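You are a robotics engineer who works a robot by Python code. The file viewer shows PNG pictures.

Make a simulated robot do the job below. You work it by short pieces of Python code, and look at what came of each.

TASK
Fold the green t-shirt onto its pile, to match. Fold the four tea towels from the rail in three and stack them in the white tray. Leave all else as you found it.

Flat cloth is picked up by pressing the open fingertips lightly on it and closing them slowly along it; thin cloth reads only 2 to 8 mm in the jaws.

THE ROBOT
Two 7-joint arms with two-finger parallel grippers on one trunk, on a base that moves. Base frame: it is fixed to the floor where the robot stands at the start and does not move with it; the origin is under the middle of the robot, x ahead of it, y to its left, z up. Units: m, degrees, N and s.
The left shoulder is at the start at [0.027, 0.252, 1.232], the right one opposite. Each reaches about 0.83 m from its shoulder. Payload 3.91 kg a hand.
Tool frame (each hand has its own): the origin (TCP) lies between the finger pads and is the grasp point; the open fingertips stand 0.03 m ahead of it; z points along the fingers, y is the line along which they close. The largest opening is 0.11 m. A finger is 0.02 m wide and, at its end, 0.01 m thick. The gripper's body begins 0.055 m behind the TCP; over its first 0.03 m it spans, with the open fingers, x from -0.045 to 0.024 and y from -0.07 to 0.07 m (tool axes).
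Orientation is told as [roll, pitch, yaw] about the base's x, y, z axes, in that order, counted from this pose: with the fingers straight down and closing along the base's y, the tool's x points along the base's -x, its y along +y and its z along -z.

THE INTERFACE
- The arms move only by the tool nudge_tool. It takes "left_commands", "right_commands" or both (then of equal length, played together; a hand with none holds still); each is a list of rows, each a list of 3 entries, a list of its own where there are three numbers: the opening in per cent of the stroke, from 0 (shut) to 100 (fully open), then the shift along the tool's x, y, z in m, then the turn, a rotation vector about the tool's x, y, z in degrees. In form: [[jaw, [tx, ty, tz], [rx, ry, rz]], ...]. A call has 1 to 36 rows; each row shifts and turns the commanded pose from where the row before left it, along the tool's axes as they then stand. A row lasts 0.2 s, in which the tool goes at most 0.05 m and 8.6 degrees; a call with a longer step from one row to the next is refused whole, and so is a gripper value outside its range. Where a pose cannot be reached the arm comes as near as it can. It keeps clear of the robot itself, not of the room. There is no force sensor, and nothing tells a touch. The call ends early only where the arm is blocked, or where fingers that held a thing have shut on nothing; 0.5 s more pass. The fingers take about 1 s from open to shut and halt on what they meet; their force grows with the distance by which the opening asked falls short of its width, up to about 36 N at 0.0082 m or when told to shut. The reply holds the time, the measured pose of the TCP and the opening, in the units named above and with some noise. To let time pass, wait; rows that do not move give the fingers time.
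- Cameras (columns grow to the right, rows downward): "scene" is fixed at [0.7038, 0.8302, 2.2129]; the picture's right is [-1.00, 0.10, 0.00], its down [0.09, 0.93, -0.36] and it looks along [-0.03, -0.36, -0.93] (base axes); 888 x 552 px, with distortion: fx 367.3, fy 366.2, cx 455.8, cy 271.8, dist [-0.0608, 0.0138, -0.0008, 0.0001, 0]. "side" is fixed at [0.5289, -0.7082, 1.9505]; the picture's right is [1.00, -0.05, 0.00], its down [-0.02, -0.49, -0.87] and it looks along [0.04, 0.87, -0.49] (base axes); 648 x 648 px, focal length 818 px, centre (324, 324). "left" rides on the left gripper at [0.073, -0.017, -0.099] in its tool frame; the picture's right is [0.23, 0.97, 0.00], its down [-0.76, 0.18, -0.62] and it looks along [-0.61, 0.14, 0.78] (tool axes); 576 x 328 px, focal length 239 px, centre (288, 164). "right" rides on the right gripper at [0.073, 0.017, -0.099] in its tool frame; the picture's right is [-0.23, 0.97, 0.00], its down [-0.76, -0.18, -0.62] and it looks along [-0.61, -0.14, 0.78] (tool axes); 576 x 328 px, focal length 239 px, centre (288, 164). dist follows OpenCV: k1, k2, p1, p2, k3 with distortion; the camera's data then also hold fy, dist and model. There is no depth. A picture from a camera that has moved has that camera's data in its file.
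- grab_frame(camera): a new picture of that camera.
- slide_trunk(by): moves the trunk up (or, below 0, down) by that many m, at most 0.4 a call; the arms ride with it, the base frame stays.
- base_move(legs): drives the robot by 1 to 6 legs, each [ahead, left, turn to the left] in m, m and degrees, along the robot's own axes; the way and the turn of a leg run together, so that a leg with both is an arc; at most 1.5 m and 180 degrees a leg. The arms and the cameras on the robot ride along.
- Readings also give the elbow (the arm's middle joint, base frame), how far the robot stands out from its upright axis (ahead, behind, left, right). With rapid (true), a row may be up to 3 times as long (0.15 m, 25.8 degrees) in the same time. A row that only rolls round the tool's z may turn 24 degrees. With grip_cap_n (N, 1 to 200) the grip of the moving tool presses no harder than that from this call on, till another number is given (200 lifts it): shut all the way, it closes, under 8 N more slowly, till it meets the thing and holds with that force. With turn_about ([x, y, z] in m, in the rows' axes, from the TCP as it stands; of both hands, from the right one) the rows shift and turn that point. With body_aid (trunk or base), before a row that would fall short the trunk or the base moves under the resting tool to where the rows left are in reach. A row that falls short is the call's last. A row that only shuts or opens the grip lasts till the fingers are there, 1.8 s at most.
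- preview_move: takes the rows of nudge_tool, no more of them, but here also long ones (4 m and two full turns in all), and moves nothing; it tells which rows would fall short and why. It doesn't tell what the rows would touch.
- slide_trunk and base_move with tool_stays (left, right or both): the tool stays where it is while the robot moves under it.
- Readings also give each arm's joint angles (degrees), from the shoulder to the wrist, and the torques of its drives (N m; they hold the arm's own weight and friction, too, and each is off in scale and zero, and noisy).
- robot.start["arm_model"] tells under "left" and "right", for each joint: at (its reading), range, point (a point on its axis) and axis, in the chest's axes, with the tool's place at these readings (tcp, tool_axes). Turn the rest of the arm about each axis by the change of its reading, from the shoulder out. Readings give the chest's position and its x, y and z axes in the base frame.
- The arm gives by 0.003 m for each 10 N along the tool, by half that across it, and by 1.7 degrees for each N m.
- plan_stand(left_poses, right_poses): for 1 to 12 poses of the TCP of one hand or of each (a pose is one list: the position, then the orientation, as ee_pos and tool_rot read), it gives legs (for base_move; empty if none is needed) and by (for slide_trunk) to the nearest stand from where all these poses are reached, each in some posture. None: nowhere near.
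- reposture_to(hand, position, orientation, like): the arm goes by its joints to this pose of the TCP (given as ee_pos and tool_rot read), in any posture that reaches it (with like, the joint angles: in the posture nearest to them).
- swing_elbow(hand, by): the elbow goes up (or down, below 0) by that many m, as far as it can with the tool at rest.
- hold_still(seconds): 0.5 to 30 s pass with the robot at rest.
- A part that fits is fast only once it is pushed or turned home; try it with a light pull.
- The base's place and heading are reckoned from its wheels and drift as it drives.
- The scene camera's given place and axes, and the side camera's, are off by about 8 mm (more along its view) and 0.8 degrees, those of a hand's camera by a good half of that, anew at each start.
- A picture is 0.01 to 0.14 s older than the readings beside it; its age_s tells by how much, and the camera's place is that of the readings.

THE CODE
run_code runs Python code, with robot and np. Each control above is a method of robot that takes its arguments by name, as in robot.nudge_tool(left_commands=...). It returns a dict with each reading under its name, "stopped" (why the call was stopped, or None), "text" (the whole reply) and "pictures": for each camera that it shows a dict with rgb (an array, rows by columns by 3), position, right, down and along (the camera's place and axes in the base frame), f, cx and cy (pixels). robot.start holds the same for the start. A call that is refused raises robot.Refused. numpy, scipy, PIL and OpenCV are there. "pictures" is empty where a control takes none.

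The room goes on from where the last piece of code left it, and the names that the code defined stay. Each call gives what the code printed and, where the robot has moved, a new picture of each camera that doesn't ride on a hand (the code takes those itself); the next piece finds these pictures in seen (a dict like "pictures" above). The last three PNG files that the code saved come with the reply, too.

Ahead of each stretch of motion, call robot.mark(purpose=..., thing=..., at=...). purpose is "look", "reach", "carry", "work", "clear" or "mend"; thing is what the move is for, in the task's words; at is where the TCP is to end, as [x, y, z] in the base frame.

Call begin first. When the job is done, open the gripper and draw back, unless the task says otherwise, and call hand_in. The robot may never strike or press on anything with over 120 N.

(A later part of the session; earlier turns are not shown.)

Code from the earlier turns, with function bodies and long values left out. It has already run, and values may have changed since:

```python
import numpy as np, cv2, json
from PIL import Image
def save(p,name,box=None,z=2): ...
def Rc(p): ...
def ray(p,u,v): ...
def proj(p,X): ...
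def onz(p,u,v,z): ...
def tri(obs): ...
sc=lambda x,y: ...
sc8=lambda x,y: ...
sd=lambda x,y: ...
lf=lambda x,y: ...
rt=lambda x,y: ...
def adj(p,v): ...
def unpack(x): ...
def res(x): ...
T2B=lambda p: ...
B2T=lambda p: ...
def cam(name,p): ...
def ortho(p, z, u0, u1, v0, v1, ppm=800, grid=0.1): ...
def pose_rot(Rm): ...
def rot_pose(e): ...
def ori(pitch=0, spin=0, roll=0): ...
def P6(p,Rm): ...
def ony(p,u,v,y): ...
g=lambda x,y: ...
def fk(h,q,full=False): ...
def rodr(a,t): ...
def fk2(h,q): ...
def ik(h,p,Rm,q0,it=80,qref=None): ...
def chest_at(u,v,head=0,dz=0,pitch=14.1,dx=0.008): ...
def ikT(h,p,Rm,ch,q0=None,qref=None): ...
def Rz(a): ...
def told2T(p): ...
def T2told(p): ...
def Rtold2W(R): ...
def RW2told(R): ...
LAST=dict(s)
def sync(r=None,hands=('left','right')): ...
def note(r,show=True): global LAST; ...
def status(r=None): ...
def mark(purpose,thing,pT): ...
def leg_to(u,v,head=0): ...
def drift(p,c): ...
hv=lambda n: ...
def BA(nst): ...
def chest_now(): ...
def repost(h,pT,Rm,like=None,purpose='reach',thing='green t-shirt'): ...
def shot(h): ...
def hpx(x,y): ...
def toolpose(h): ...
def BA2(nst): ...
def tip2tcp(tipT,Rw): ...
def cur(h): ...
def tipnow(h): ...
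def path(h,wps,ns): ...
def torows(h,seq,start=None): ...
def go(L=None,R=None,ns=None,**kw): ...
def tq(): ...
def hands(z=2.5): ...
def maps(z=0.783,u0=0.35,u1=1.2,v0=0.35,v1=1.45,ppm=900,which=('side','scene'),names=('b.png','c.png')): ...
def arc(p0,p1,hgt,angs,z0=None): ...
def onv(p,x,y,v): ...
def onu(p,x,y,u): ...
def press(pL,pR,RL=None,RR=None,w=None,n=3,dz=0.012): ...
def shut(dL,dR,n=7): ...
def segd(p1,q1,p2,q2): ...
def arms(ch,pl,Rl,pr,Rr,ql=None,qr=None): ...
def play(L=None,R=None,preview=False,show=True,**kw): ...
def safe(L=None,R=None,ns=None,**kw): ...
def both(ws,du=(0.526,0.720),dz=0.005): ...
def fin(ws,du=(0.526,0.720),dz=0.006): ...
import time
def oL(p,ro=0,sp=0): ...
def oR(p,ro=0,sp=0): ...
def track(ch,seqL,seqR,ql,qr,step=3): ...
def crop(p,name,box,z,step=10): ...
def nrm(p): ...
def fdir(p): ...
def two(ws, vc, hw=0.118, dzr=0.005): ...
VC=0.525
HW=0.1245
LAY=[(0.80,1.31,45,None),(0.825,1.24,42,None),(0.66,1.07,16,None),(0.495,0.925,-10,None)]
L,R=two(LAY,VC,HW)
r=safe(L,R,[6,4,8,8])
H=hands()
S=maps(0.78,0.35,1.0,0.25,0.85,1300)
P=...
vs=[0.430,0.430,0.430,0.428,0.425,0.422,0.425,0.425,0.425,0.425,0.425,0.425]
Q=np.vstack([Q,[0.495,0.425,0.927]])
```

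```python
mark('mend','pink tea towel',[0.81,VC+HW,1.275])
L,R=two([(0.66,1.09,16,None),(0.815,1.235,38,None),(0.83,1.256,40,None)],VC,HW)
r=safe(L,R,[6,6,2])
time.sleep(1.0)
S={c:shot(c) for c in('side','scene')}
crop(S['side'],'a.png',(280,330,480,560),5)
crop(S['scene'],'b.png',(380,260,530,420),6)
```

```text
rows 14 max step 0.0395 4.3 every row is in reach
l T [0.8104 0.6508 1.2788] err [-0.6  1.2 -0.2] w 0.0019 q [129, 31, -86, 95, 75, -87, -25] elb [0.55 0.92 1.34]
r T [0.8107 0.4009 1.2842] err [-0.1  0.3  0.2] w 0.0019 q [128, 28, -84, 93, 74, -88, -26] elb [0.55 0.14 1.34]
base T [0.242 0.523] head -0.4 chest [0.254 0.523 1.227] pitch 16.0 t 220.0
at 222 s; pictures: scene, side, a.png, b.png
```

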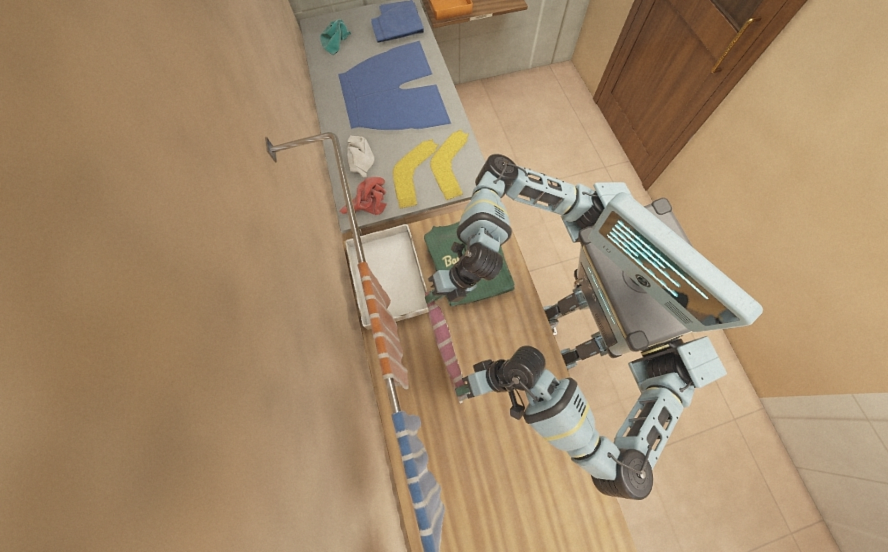

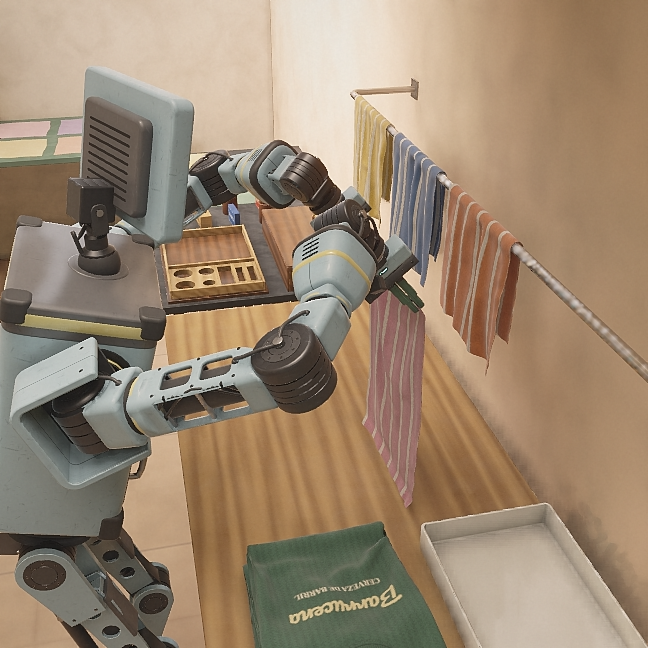

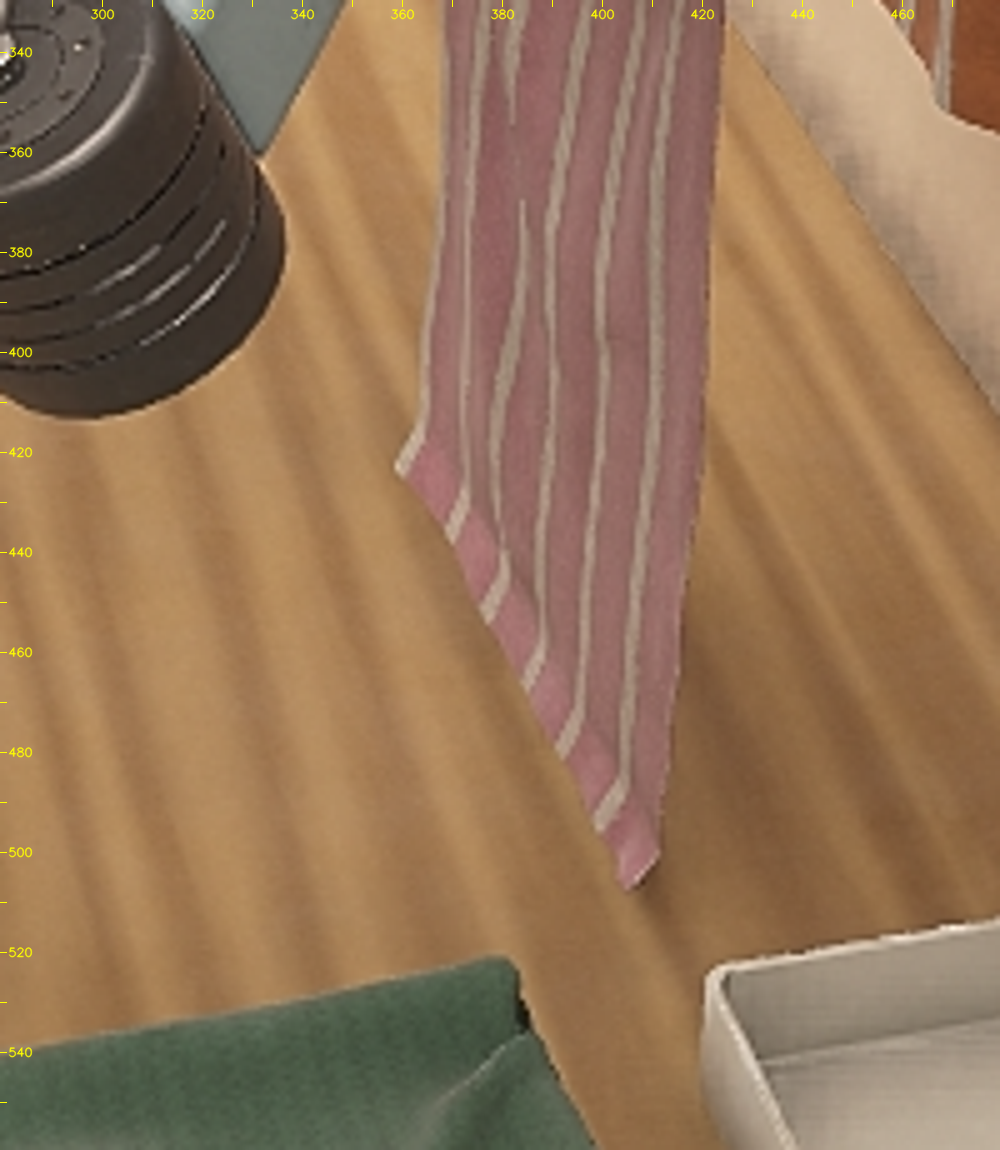

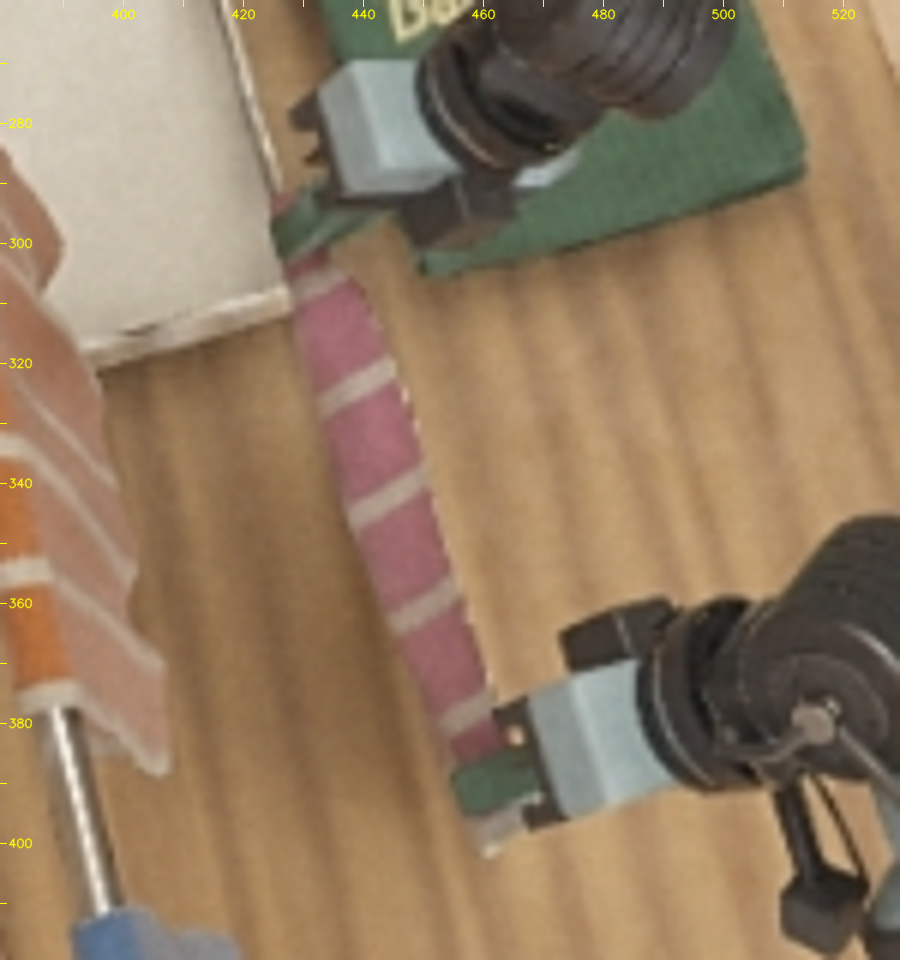

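```python
for p0,u0 in [(10,0.52),(20,0.52),(30,0.52),(20,0.54)]:
    ws=[(u0+0.05,1.275,p0+3,None),(u0,1.255,p0,None),(u0+0.05,1.22,p0,None),(0.70,1.09,18,None),(0.84,0.93,15,None)]
    L,R=two(ws,VC,HW)
    go(L,R,[7,3,3,6,6],preview=True)
ws=[(0.57,1.275,23,None),(0.52,1.255,20,None),(0.57,1.22,20,None),(0.70,1.09,18,None),(0.84,0.93,15,None),(0.82,0.78,-5,None)]
L,R=two(ws,VC,HW)
track(chest_now(),path('left',L,[7,3,3,6,6,4]),path('right',R,[7,3,3,6,6,4]),LAST['left_joint angles'],LAST['right_joint angles'])
go(L,R,[7,3,3,6,6,4],preview=True)
for v in (0.375,0.385): print(np.round(onv(S['side'],405.5,507.5,v),3),np.round(onv(S['side'],411,501,v),3))
for v in (0.675,0.685): print(np.round(onv(S['side'],358.5,423.5,v),3),np.round(onv(S['side'],364,413,v),3))
```

```text
rows 25 max step 0.0487 3.9 every row is in reach
rows 25 max step 0.0492 2.4 right hand would fall short: row 8, 9, 10 (row 8: the arm would meet the robot's body; short by 0.017 m and 1.0 degrees; another posture of the arm reaches the last pose; with body_aid the robot looks for a place from which the rows are in reach)
rows 25 max step 0.0497 2.0 right hand would fall short: row 6, 7, 8, 9, 10 (row 6: the arm would meet the robot's body; short by 0.006 m and 0.0 degrees; another posture of the arm reaches the last pose; with body_aid the robot looks for a place from which the rows are in reach)
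rows 25 max step 0.0446 2.4 right hand would fall short: row 9, 10 (row 9: the arm would meet the robot's body; short by 0.013 m and 1.0 degrees; another posture of the arm reaches the last pose; with body_aid the robot looks for a place from which the rows are in reach)
2 [0.69 0.65 1.27] [135, 35, -79, 113, 90, -98, -11] e0.000 el[0.53 0.94 1.37] [134, 33, -77, 112, 90, -100, -11] e0.000 el[0.53 0.11 1.37]
5 [0.59 0.65 1.27] [139, 36, -74, 122, 107, -103, 0] e0.000 el[0.51 0.95 1.39] [138, 33, -71, 121, 106, -105, 0] e0.000 el[0.51 0.11 1.39]
8 [0.53 0.65 1.26] [142, 36, -70, 129, 118, -102, 9] e0.000 el[0.5  0.95 1.4 ] [140, 33, -68, 128, 117, -104, 9] e0.000 el[0.5  0.11 1.4 ]
11 [0.55 0.65 1.23] [138, 36, -73, 131, 113, -100, 8] e0.000 el[0.51 0.95 1.38] [136, 34, -71, 129, 112, -102, 8] e0.000 el[0.51 0.1  1.38]
14 [0.61 0.65 1.18] [129, 37, -80, 127, 100, -97, 1] e0.000 el[0.53 0.95 1.34] [128, 35, -78, 126, 100, -99, 1] e0.000 el[0.53 0.1  1.34]
17 [0.68 0.65 1.11] [120, 37, -87, 120, 87, -91, -6] e0.000 el[0.55 0.95 1.3 ] [119, 35, -85, 119, 87, -93, -6] e0.000 el[0.55 0.1  1.29]
20 [0.76 0.65 1.04] [112, 33, -93, 105, 79, -83, -17] e0.000 el[0.57 0.93 1.25] [111, 31, -90, 103, 78, -85, -17] e0.000 el[0.57 0.12 1.25]
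23 [0.83 0.65 0.96] [104, 26, -96, 83, 75, -75, -29] e0.000 el[0.59 0.89 1.21] [103, 24, -94, 82, 75, -76, -30] e0.000 el[0.59 0.16 1.21]
26 [0.84 0.65 0.86] [95, 18, -97, 63, 81, -72, -41] e0.000 el[0.59 0.85 1.16] [94, 16, -95, 62, 80, -73, -42] e0.000 el[0.59 0.2  1.15]
28 [0.82 0.65 0.78] [87, 8, -97, 41, 87, -73, -55] e0.000 el[0.59 0.79 1.11] [86, 6, -95, 39, 86, -74, -55] e0.000 el[0.59 0.26 1.11]
rows 29 max step 0.0492 5.0 right hand would fall short: row 8, 9, 10, 29 (row 8: the arm would meet the robot's body; short by 0.017 m and 1.0 degrees; another posture of the arm reaches the last pose; with body_aid the robot looks for a place from which the rows are in reach)
[0.823 0.375 0.825] [0.834 0.375 0.84 ]
[0.827 0.385 0.816] [0.838 0.385 0.831]
[0.808 0.675 0.817] [0.82  0.675 0.844]
[0.811 0.685 0.809] [0.823 0.685 0.837]
at 222 s; pictures: scene, side
```

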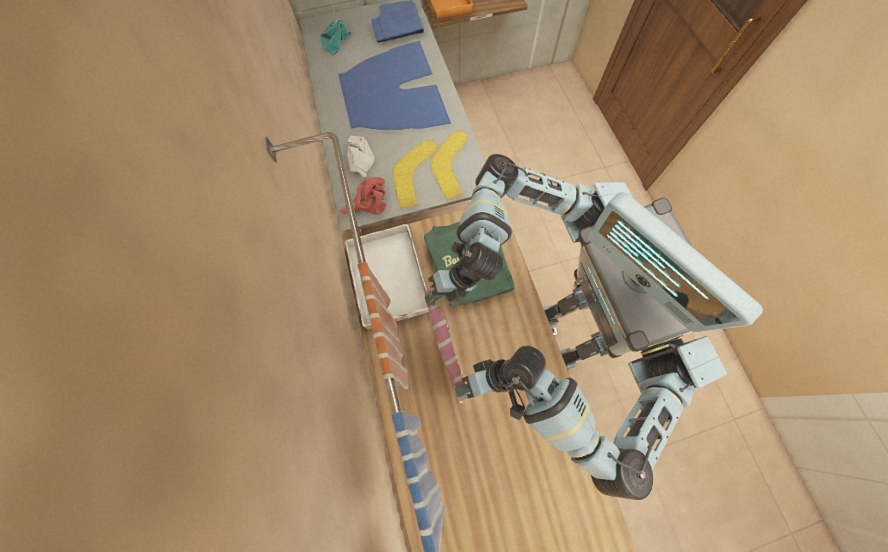

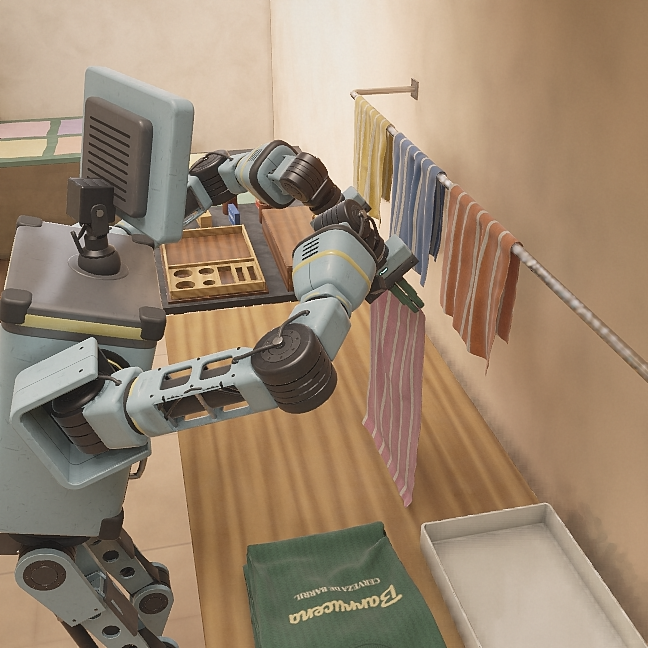

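```python
mark('carry','pink tea towel',[0.82,VC+HW,0.93])
L,R=two([(0.515,1.25,7,None)],VC,HW)
r=safe(L,R,[11])
time.sleep(1.0)
LAY2=[(0.535,1.222,7,None),(0.565,1.187,8,None),(0.70,1.065,12,None),(0.825,0.90,12,None)]
L,R=two(LAY2,VC,HW)
r=safe(L,R,[1,2,6,7])
H=hands()
S=maps(0.78,0.35,1.0,0.25,0.85,1300)
```

```text
rows 11 max step 0.0274 3.0 every row is in reach
l T [0.5114 0.6506 1.2796] err [-0.1  1.1 -0.2] w 0.0019 q [139, 36, -72, 125, 127, -103, 7] elb [0.51 0.95 1.38]
r T [0.5113 0.4012 1.2842] err [-0.1  0.7 -0.6] w 0.0019 q [141, 34, -74, 124, 127, -102, 6] elb [0.51 0.1  1.39]
base T [0.242 0.523] head -0.4 chest [0.255 0.523 1.227] pitch 16.2 t 224.5
rows 16 max step 0.0344 0.7 every row is in reach
l T [0.8188 0.6499 0.9289] err [-0.1  0.4 -0.4] w 0.0019 q [100, 24, -99, 80, 76, -71, -31] elb [0.59 0.88 1.18]
r T [0.8184 0.4014 0.9344] err [-0.5  0.8  0.1] w 0.0019 q [101, 22, -100, 78, 77, -71, -31] elb [0.59 0.17 1.19]
base T [0.242 0.523] head -0.4 chest [0.254 0.523 1.227] pitch 16.0 t 229.8
at 230 s; pictures: scene, side, a.png, b.png, c.png
```

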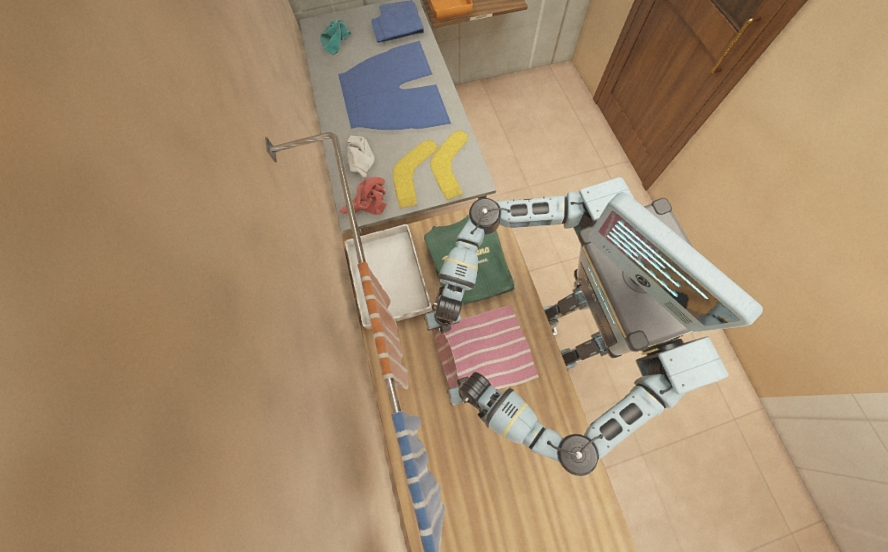

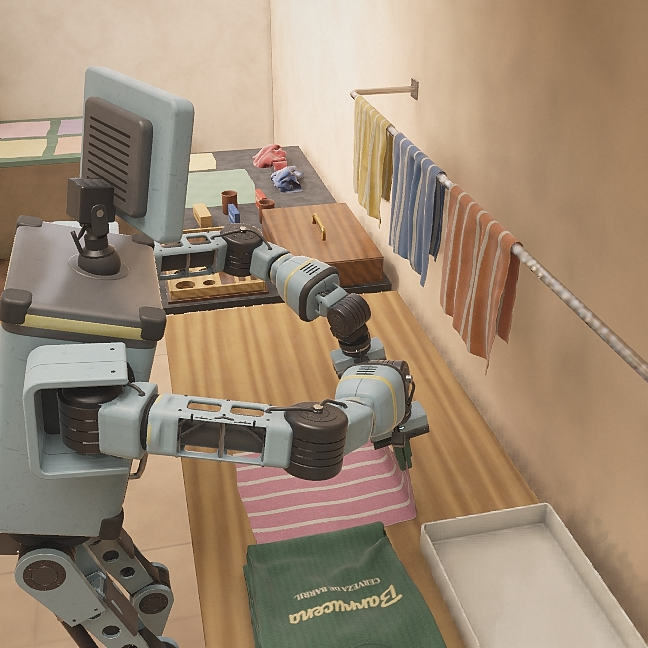

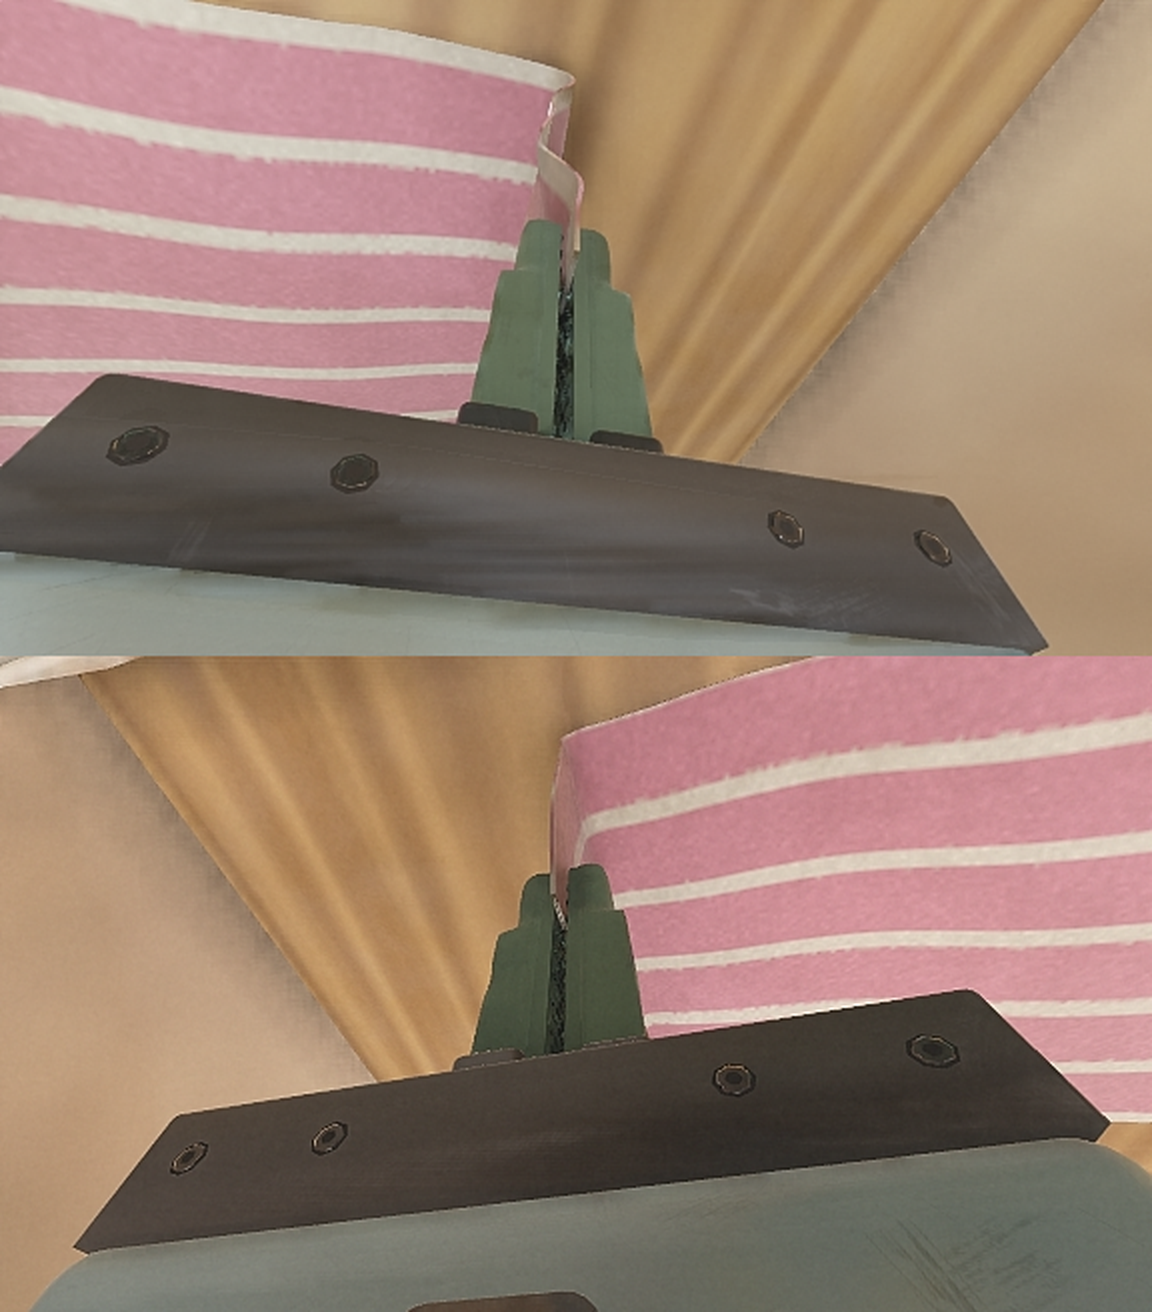

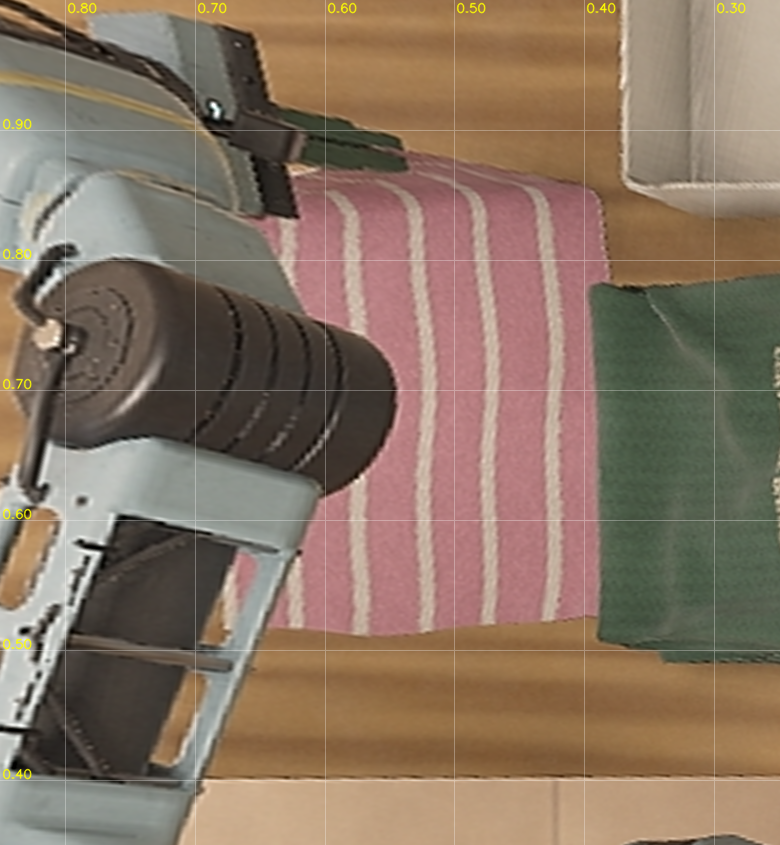

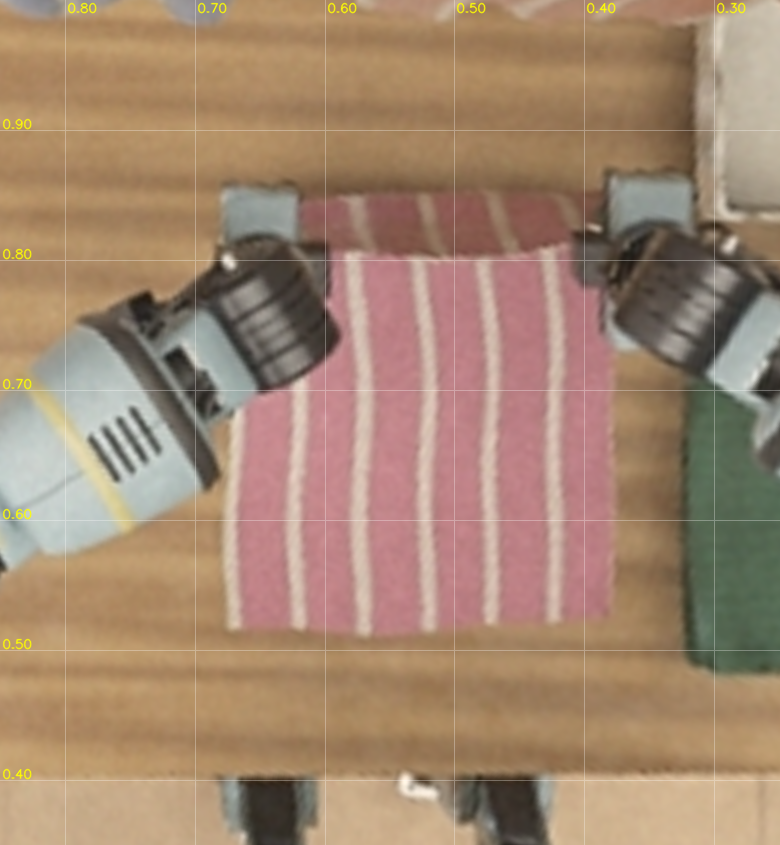

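```python
def fg(ws,vc,side,hw=0.1245,dzr=0.006,duL=0,duR=0):
    L=[];R=[]
    for u,z,p,w in ws:
        c=np.cos(np.radians(p)); s=np.sin(np.radians(p)); ww=w or 0.0
        cu=u-side*c*ww/2; cz=z-side*s*ww/2
        L.append(([cu+duL,vc+hw,cz],oL(p),w)); R.append(([cu+duR,vc-hw,cz+dzr],oR(p),w))
    return L,R
mark('work','pink tea towel',[0.68,VC+HW,0.82])
L,R=fg([(0.80,0.917,16,None),(0.75,0.885,24,None),(0.712,0.835,31,None),(0.70,0.795,35,None)],VC,1,duL=-0.003,duR=0.004)
r=safe(L,R,[2,3,3,3])
H=hands()
S=maps(0.782,0.4,0.95,0.25,0.8,1500)
```

```text
rows 11 max step 0.0237 2.7 every row is in reach
l T [0.6794 0.6497 0.8191] err [-0.4  0.1 -0.5] w 0.0019 q [86, 32, -113, 113, 22, -72, 14] elb [0.55 0.93 1.11]
r T [0.6864 0.4016 0.8251] err [-0.6  1.  -0.5] w 0.0019 q [88, 30, -114, 111, 24, -71, 14] elb [0.55 0.13 1.11]
base T [0.242 0.523] head -0.4 chest [0.254 0.523 1.227] pitch 16.1 t 233.2
at 233 s; pictures: scene, side, a.png, b.png, c.png
```

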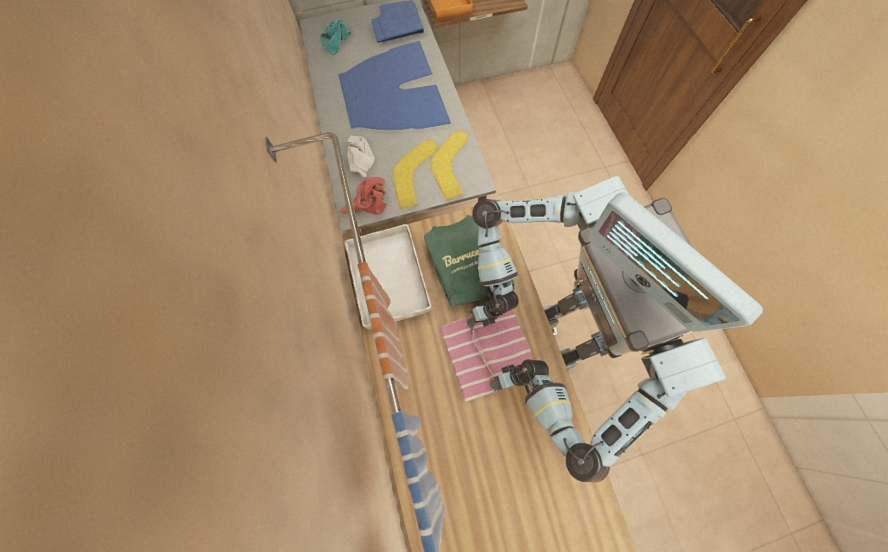

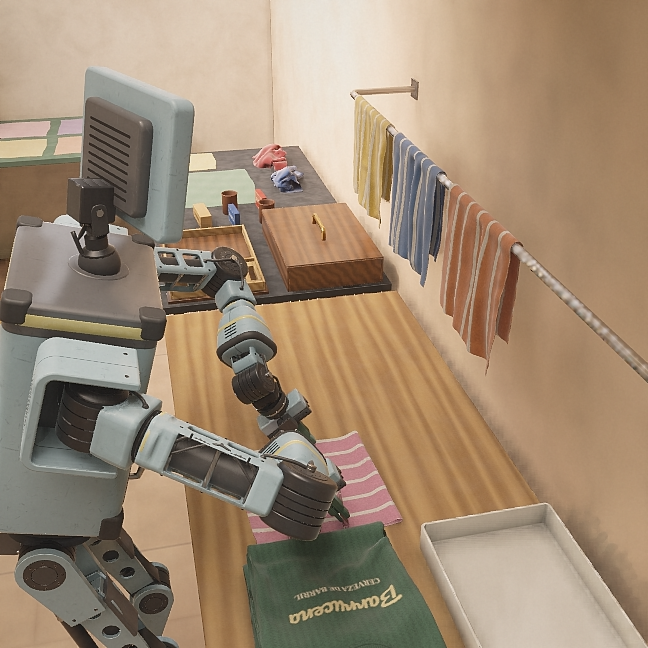

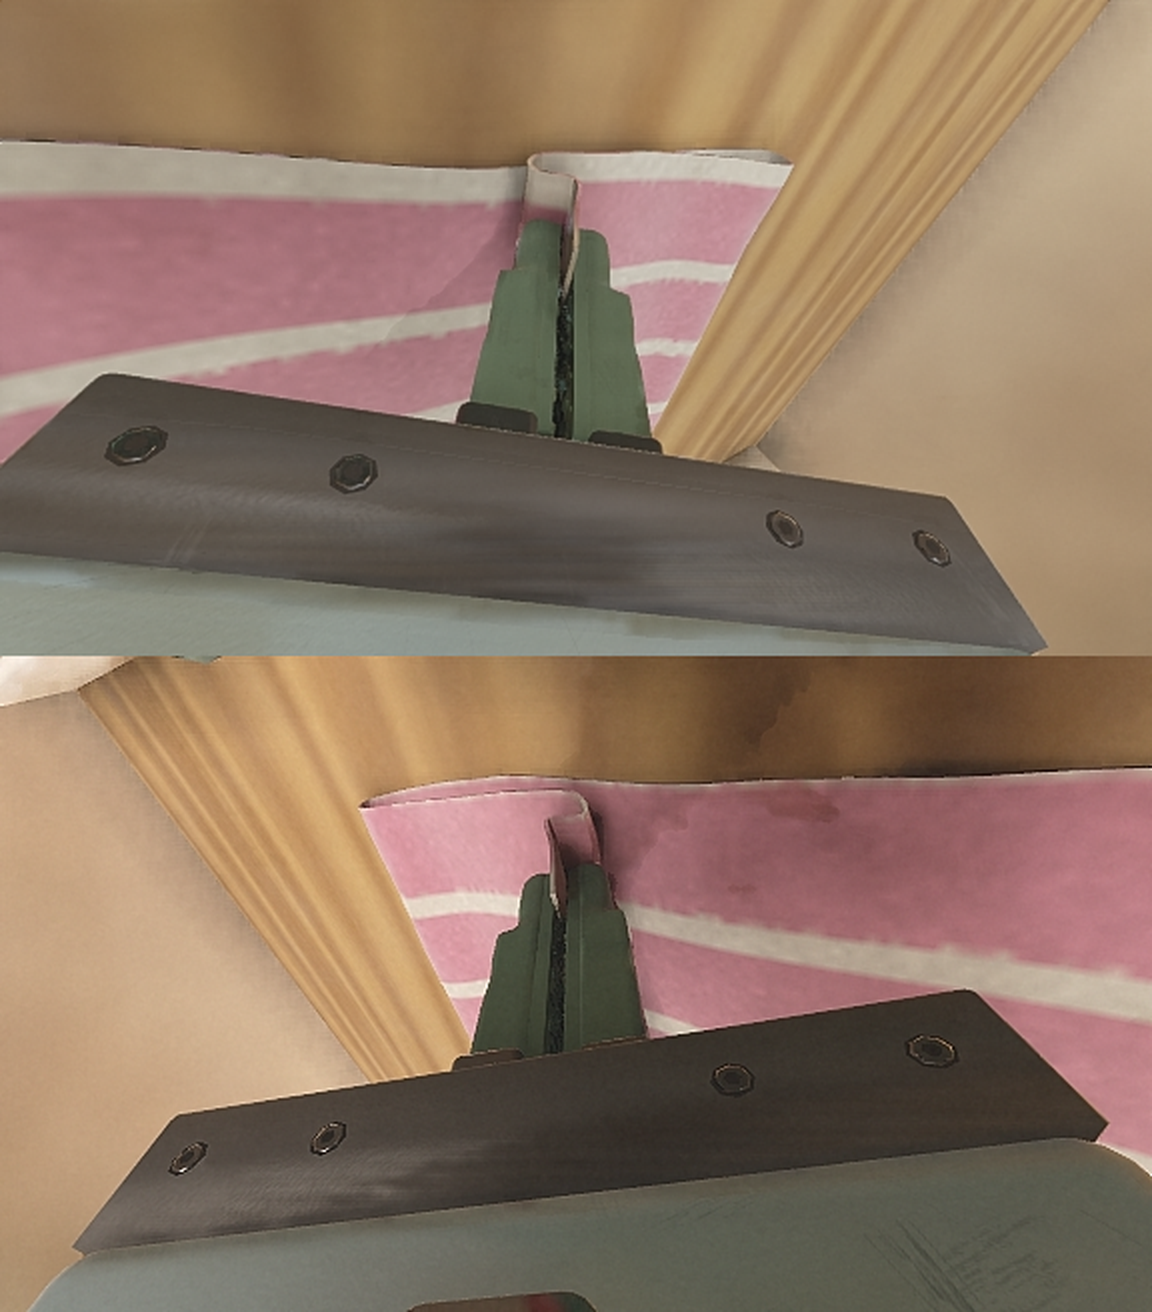

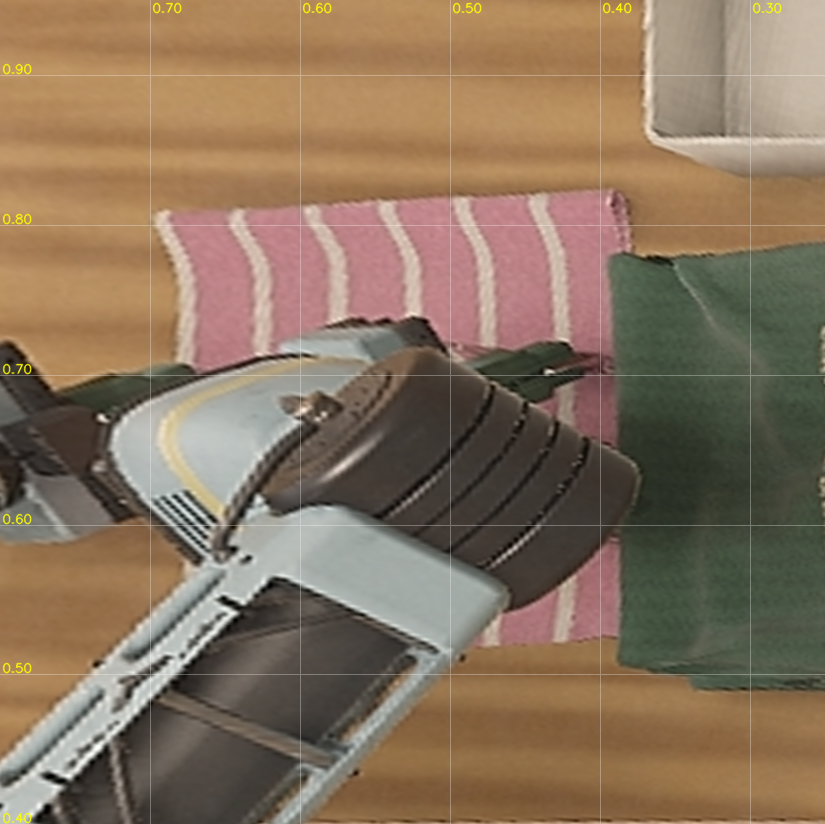

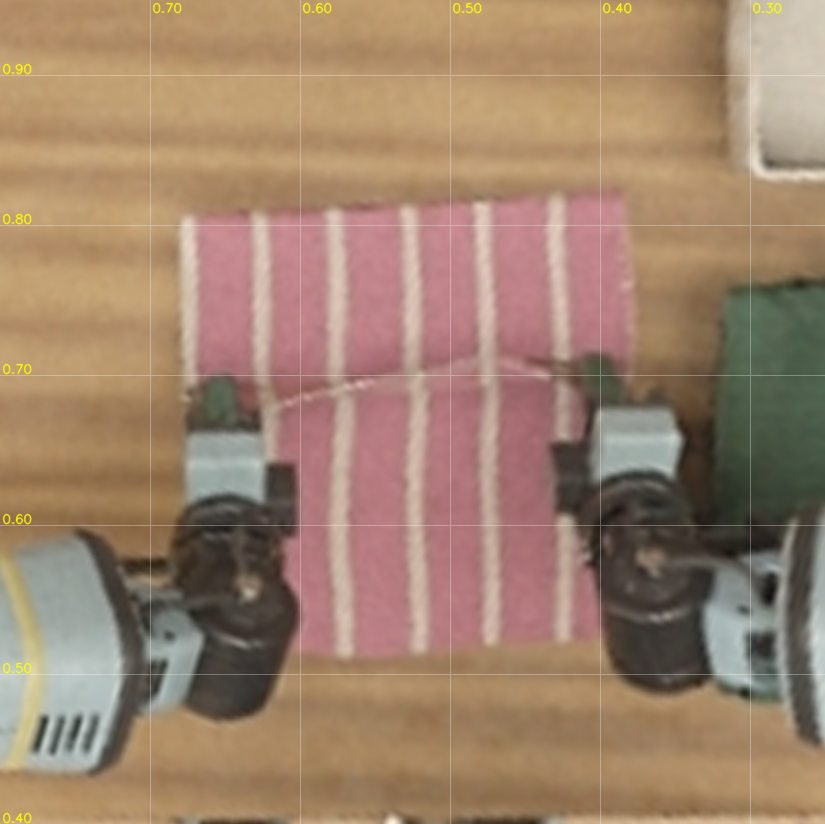

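```python
mark('mend','pink tea towel',[0.68,VC+HW,0.82])
L,R=fg([(0.73,0.865,28,None),(0.80,0.915,20,None),(0.85,0.895,18,None),(0.835,0.865,20,None),(0.785,0.832,27,None),(0.735,0.805,34,None),(0.695,0.795,38,None)],VC,1,duL=-0.005,duR=0.005)
r=safe(L,R,[2,2,2,2,3,3,3])
H=hands()
S=maps(0.782,0.4,0.95,0.25,0.8,1500)
```

```text
rows 17 max step 0.0482 4.0 every row is in reach
l T [0.6711 0.6501 0.8188] err [-0.6  0.6  0.2] w 0.0019 q [84, 33, -113, 115, 16, -75, 16] elb [0.54 0.93 1.1 ]
r T [0.6813 0.4013 0.8242] err [-0.4  0.7 -0.4] w 0.0019 q [86, 30, -114, 113, 19, -74, 16] elb [0.55 0.12 1.11]
base T [0.242 0.523] head -0.4 chest [0.254 0.523 1.227] pitch 16.1 t 237.1
at 237 s; pictures: scene, side, a.png, b.png, c.png
```

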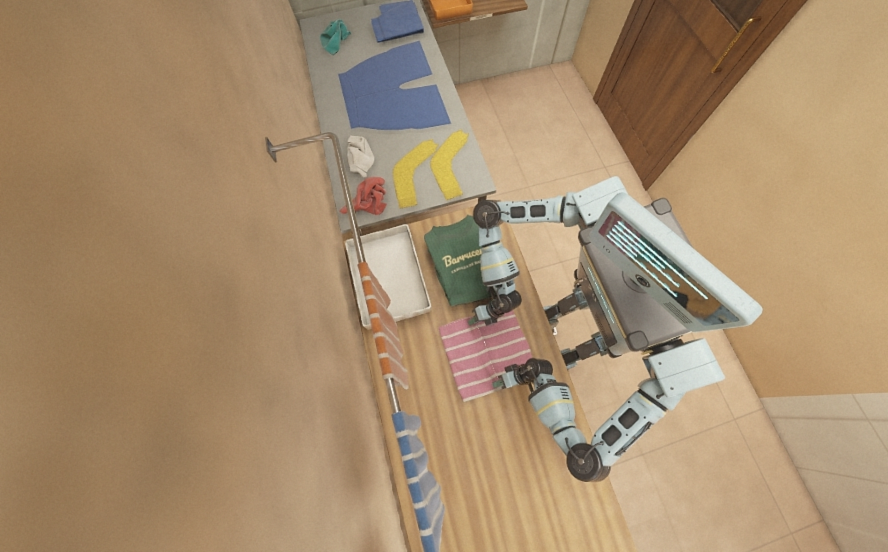

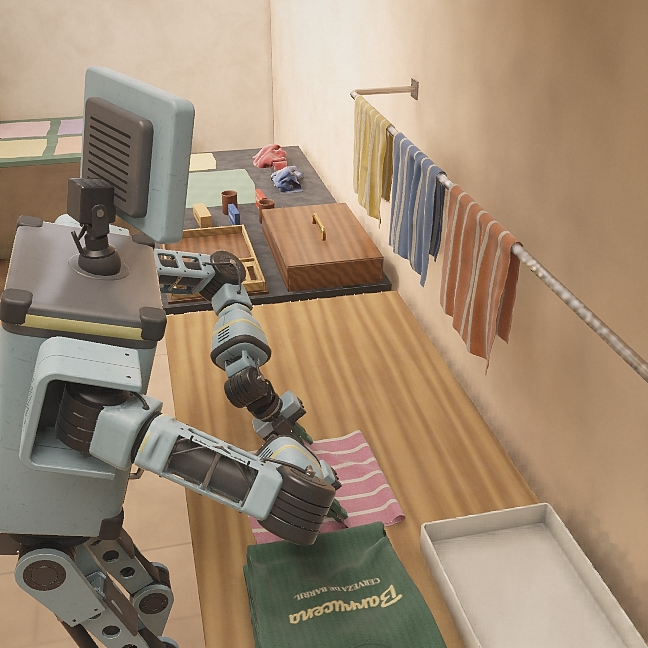

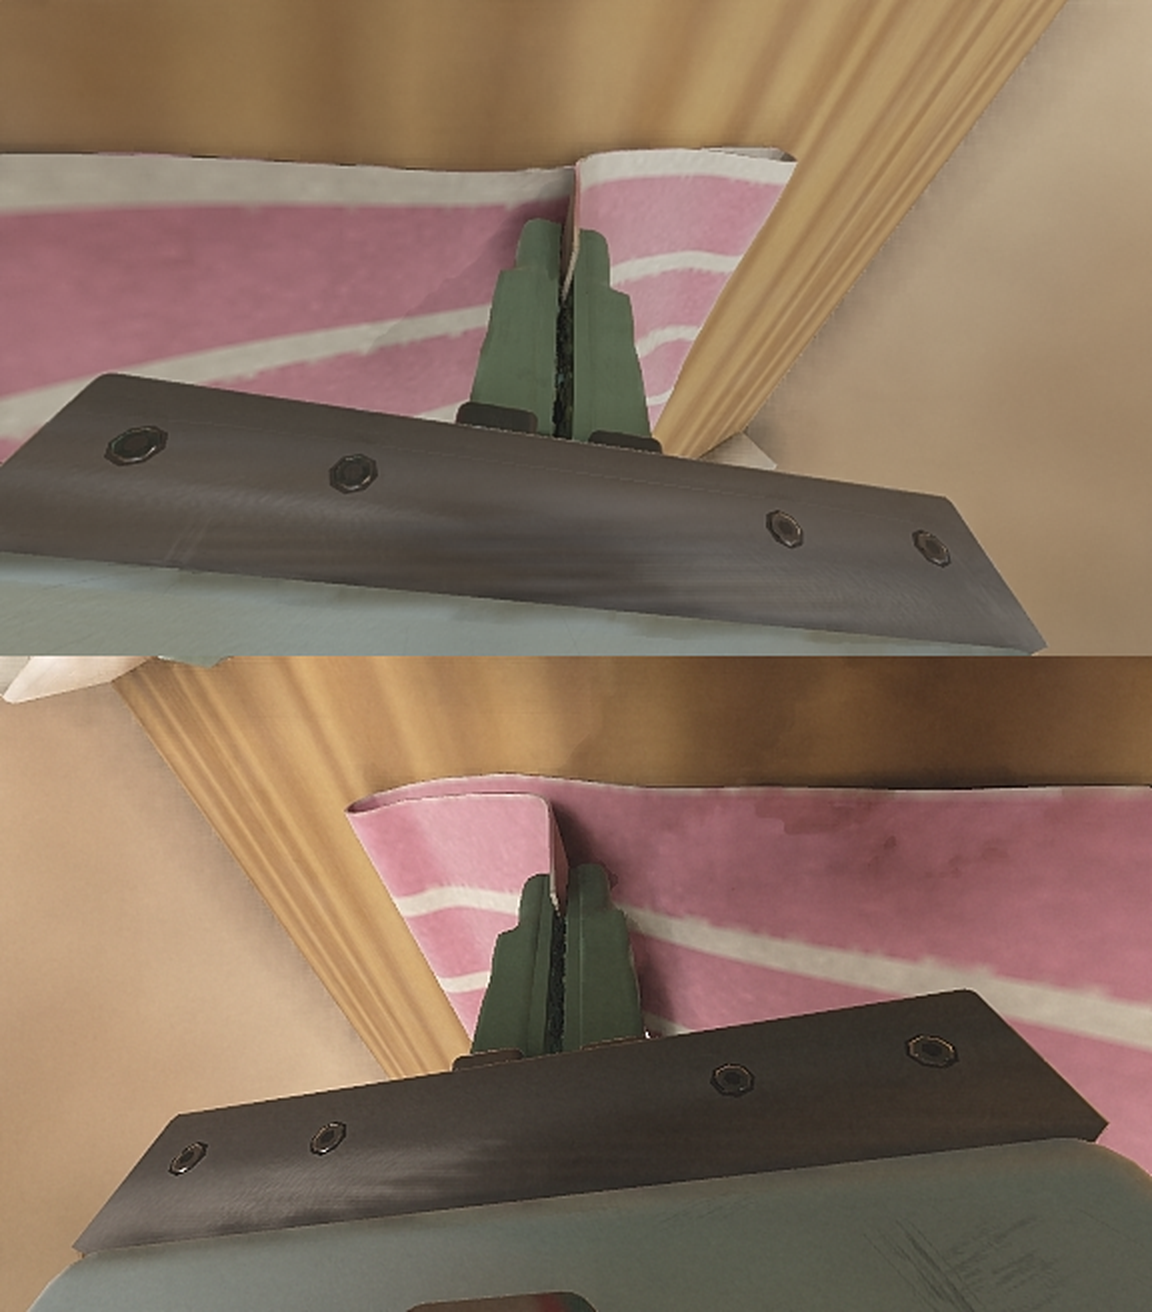

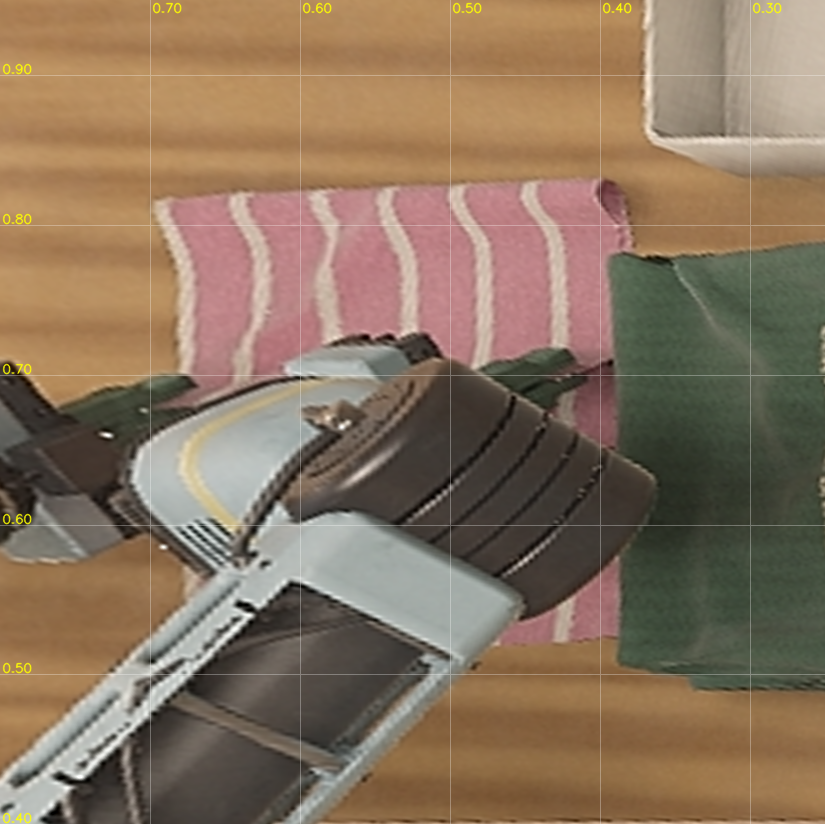

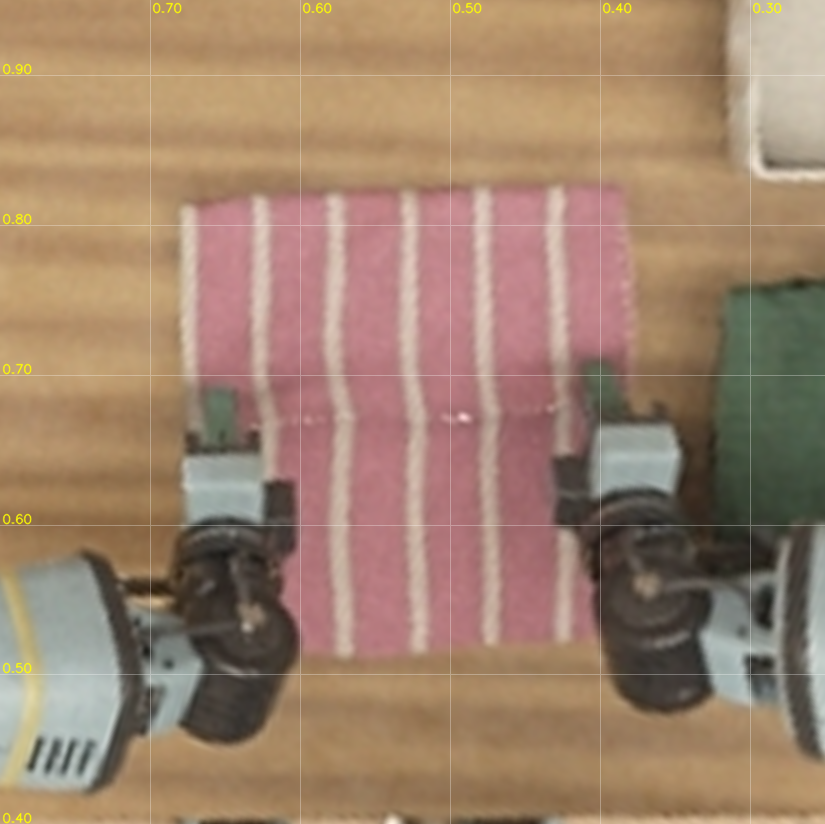

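```python
mark('reach','pink tea towel',[0.52,VC+0.13,0.835])
L,R=fg([(0.695,0.796,28,0.012),(0.693,0.792,14,0.025),(0.688,0.787,2,0.032),(0.655,0.786,0,0.036)],VC,1,duL=-0.005,duR=0.005)
L2,R2=fg([(0.60,0.805,0,0.04),(0.545,0.805,0,0.04)],VC,1,hw=0.13,duL=-0.005,duR=0.005)
r=safe(L+L2,R+R2,[2,2,2,2,2,2])
H=hands()
def hmap(H,z,u0,u1,v0,v1,ppm=2500,name='b.png',grid=0.02):
    Image.fromarray(np.hstack([ortho(H['left'],z,u0,u1,v1-0.2,v1,ppm,grid),ortho(H['right'],z,u0,u1,v0,v0+0.2,ppm,grid)])).save(name)
hmap(H,0.779,0.44,0.76,0.33,0.72)
S=maps(0.782,0.4,0.95,0.25,0.8,1500,which=('scene',),names=('c.png',))
```

```text
rows 12 max step 0.0317 7.0 every row is in reach
l T [0.5203 0.656  0.8347] err [ 0.1  1.1 -0.3] w 0.0398 q [88, 37, -112, 128, 57, -75, 9] elb [0.54 0.95 1.12]
r T [0.5294 0.3955 0.8415] err [-0.7  0.4  0.5] w 0.0398 q [90, 34, -113, 126, 60, -74, 9] elb [0.55 0.1  1.13]
base T [0.242 0.523] head -0.4 chest [0.254 0.523 1.227] pitch 16.1 t 240.1
at 240 s; pictures: scene, side, a.png, b.png, c.png
```

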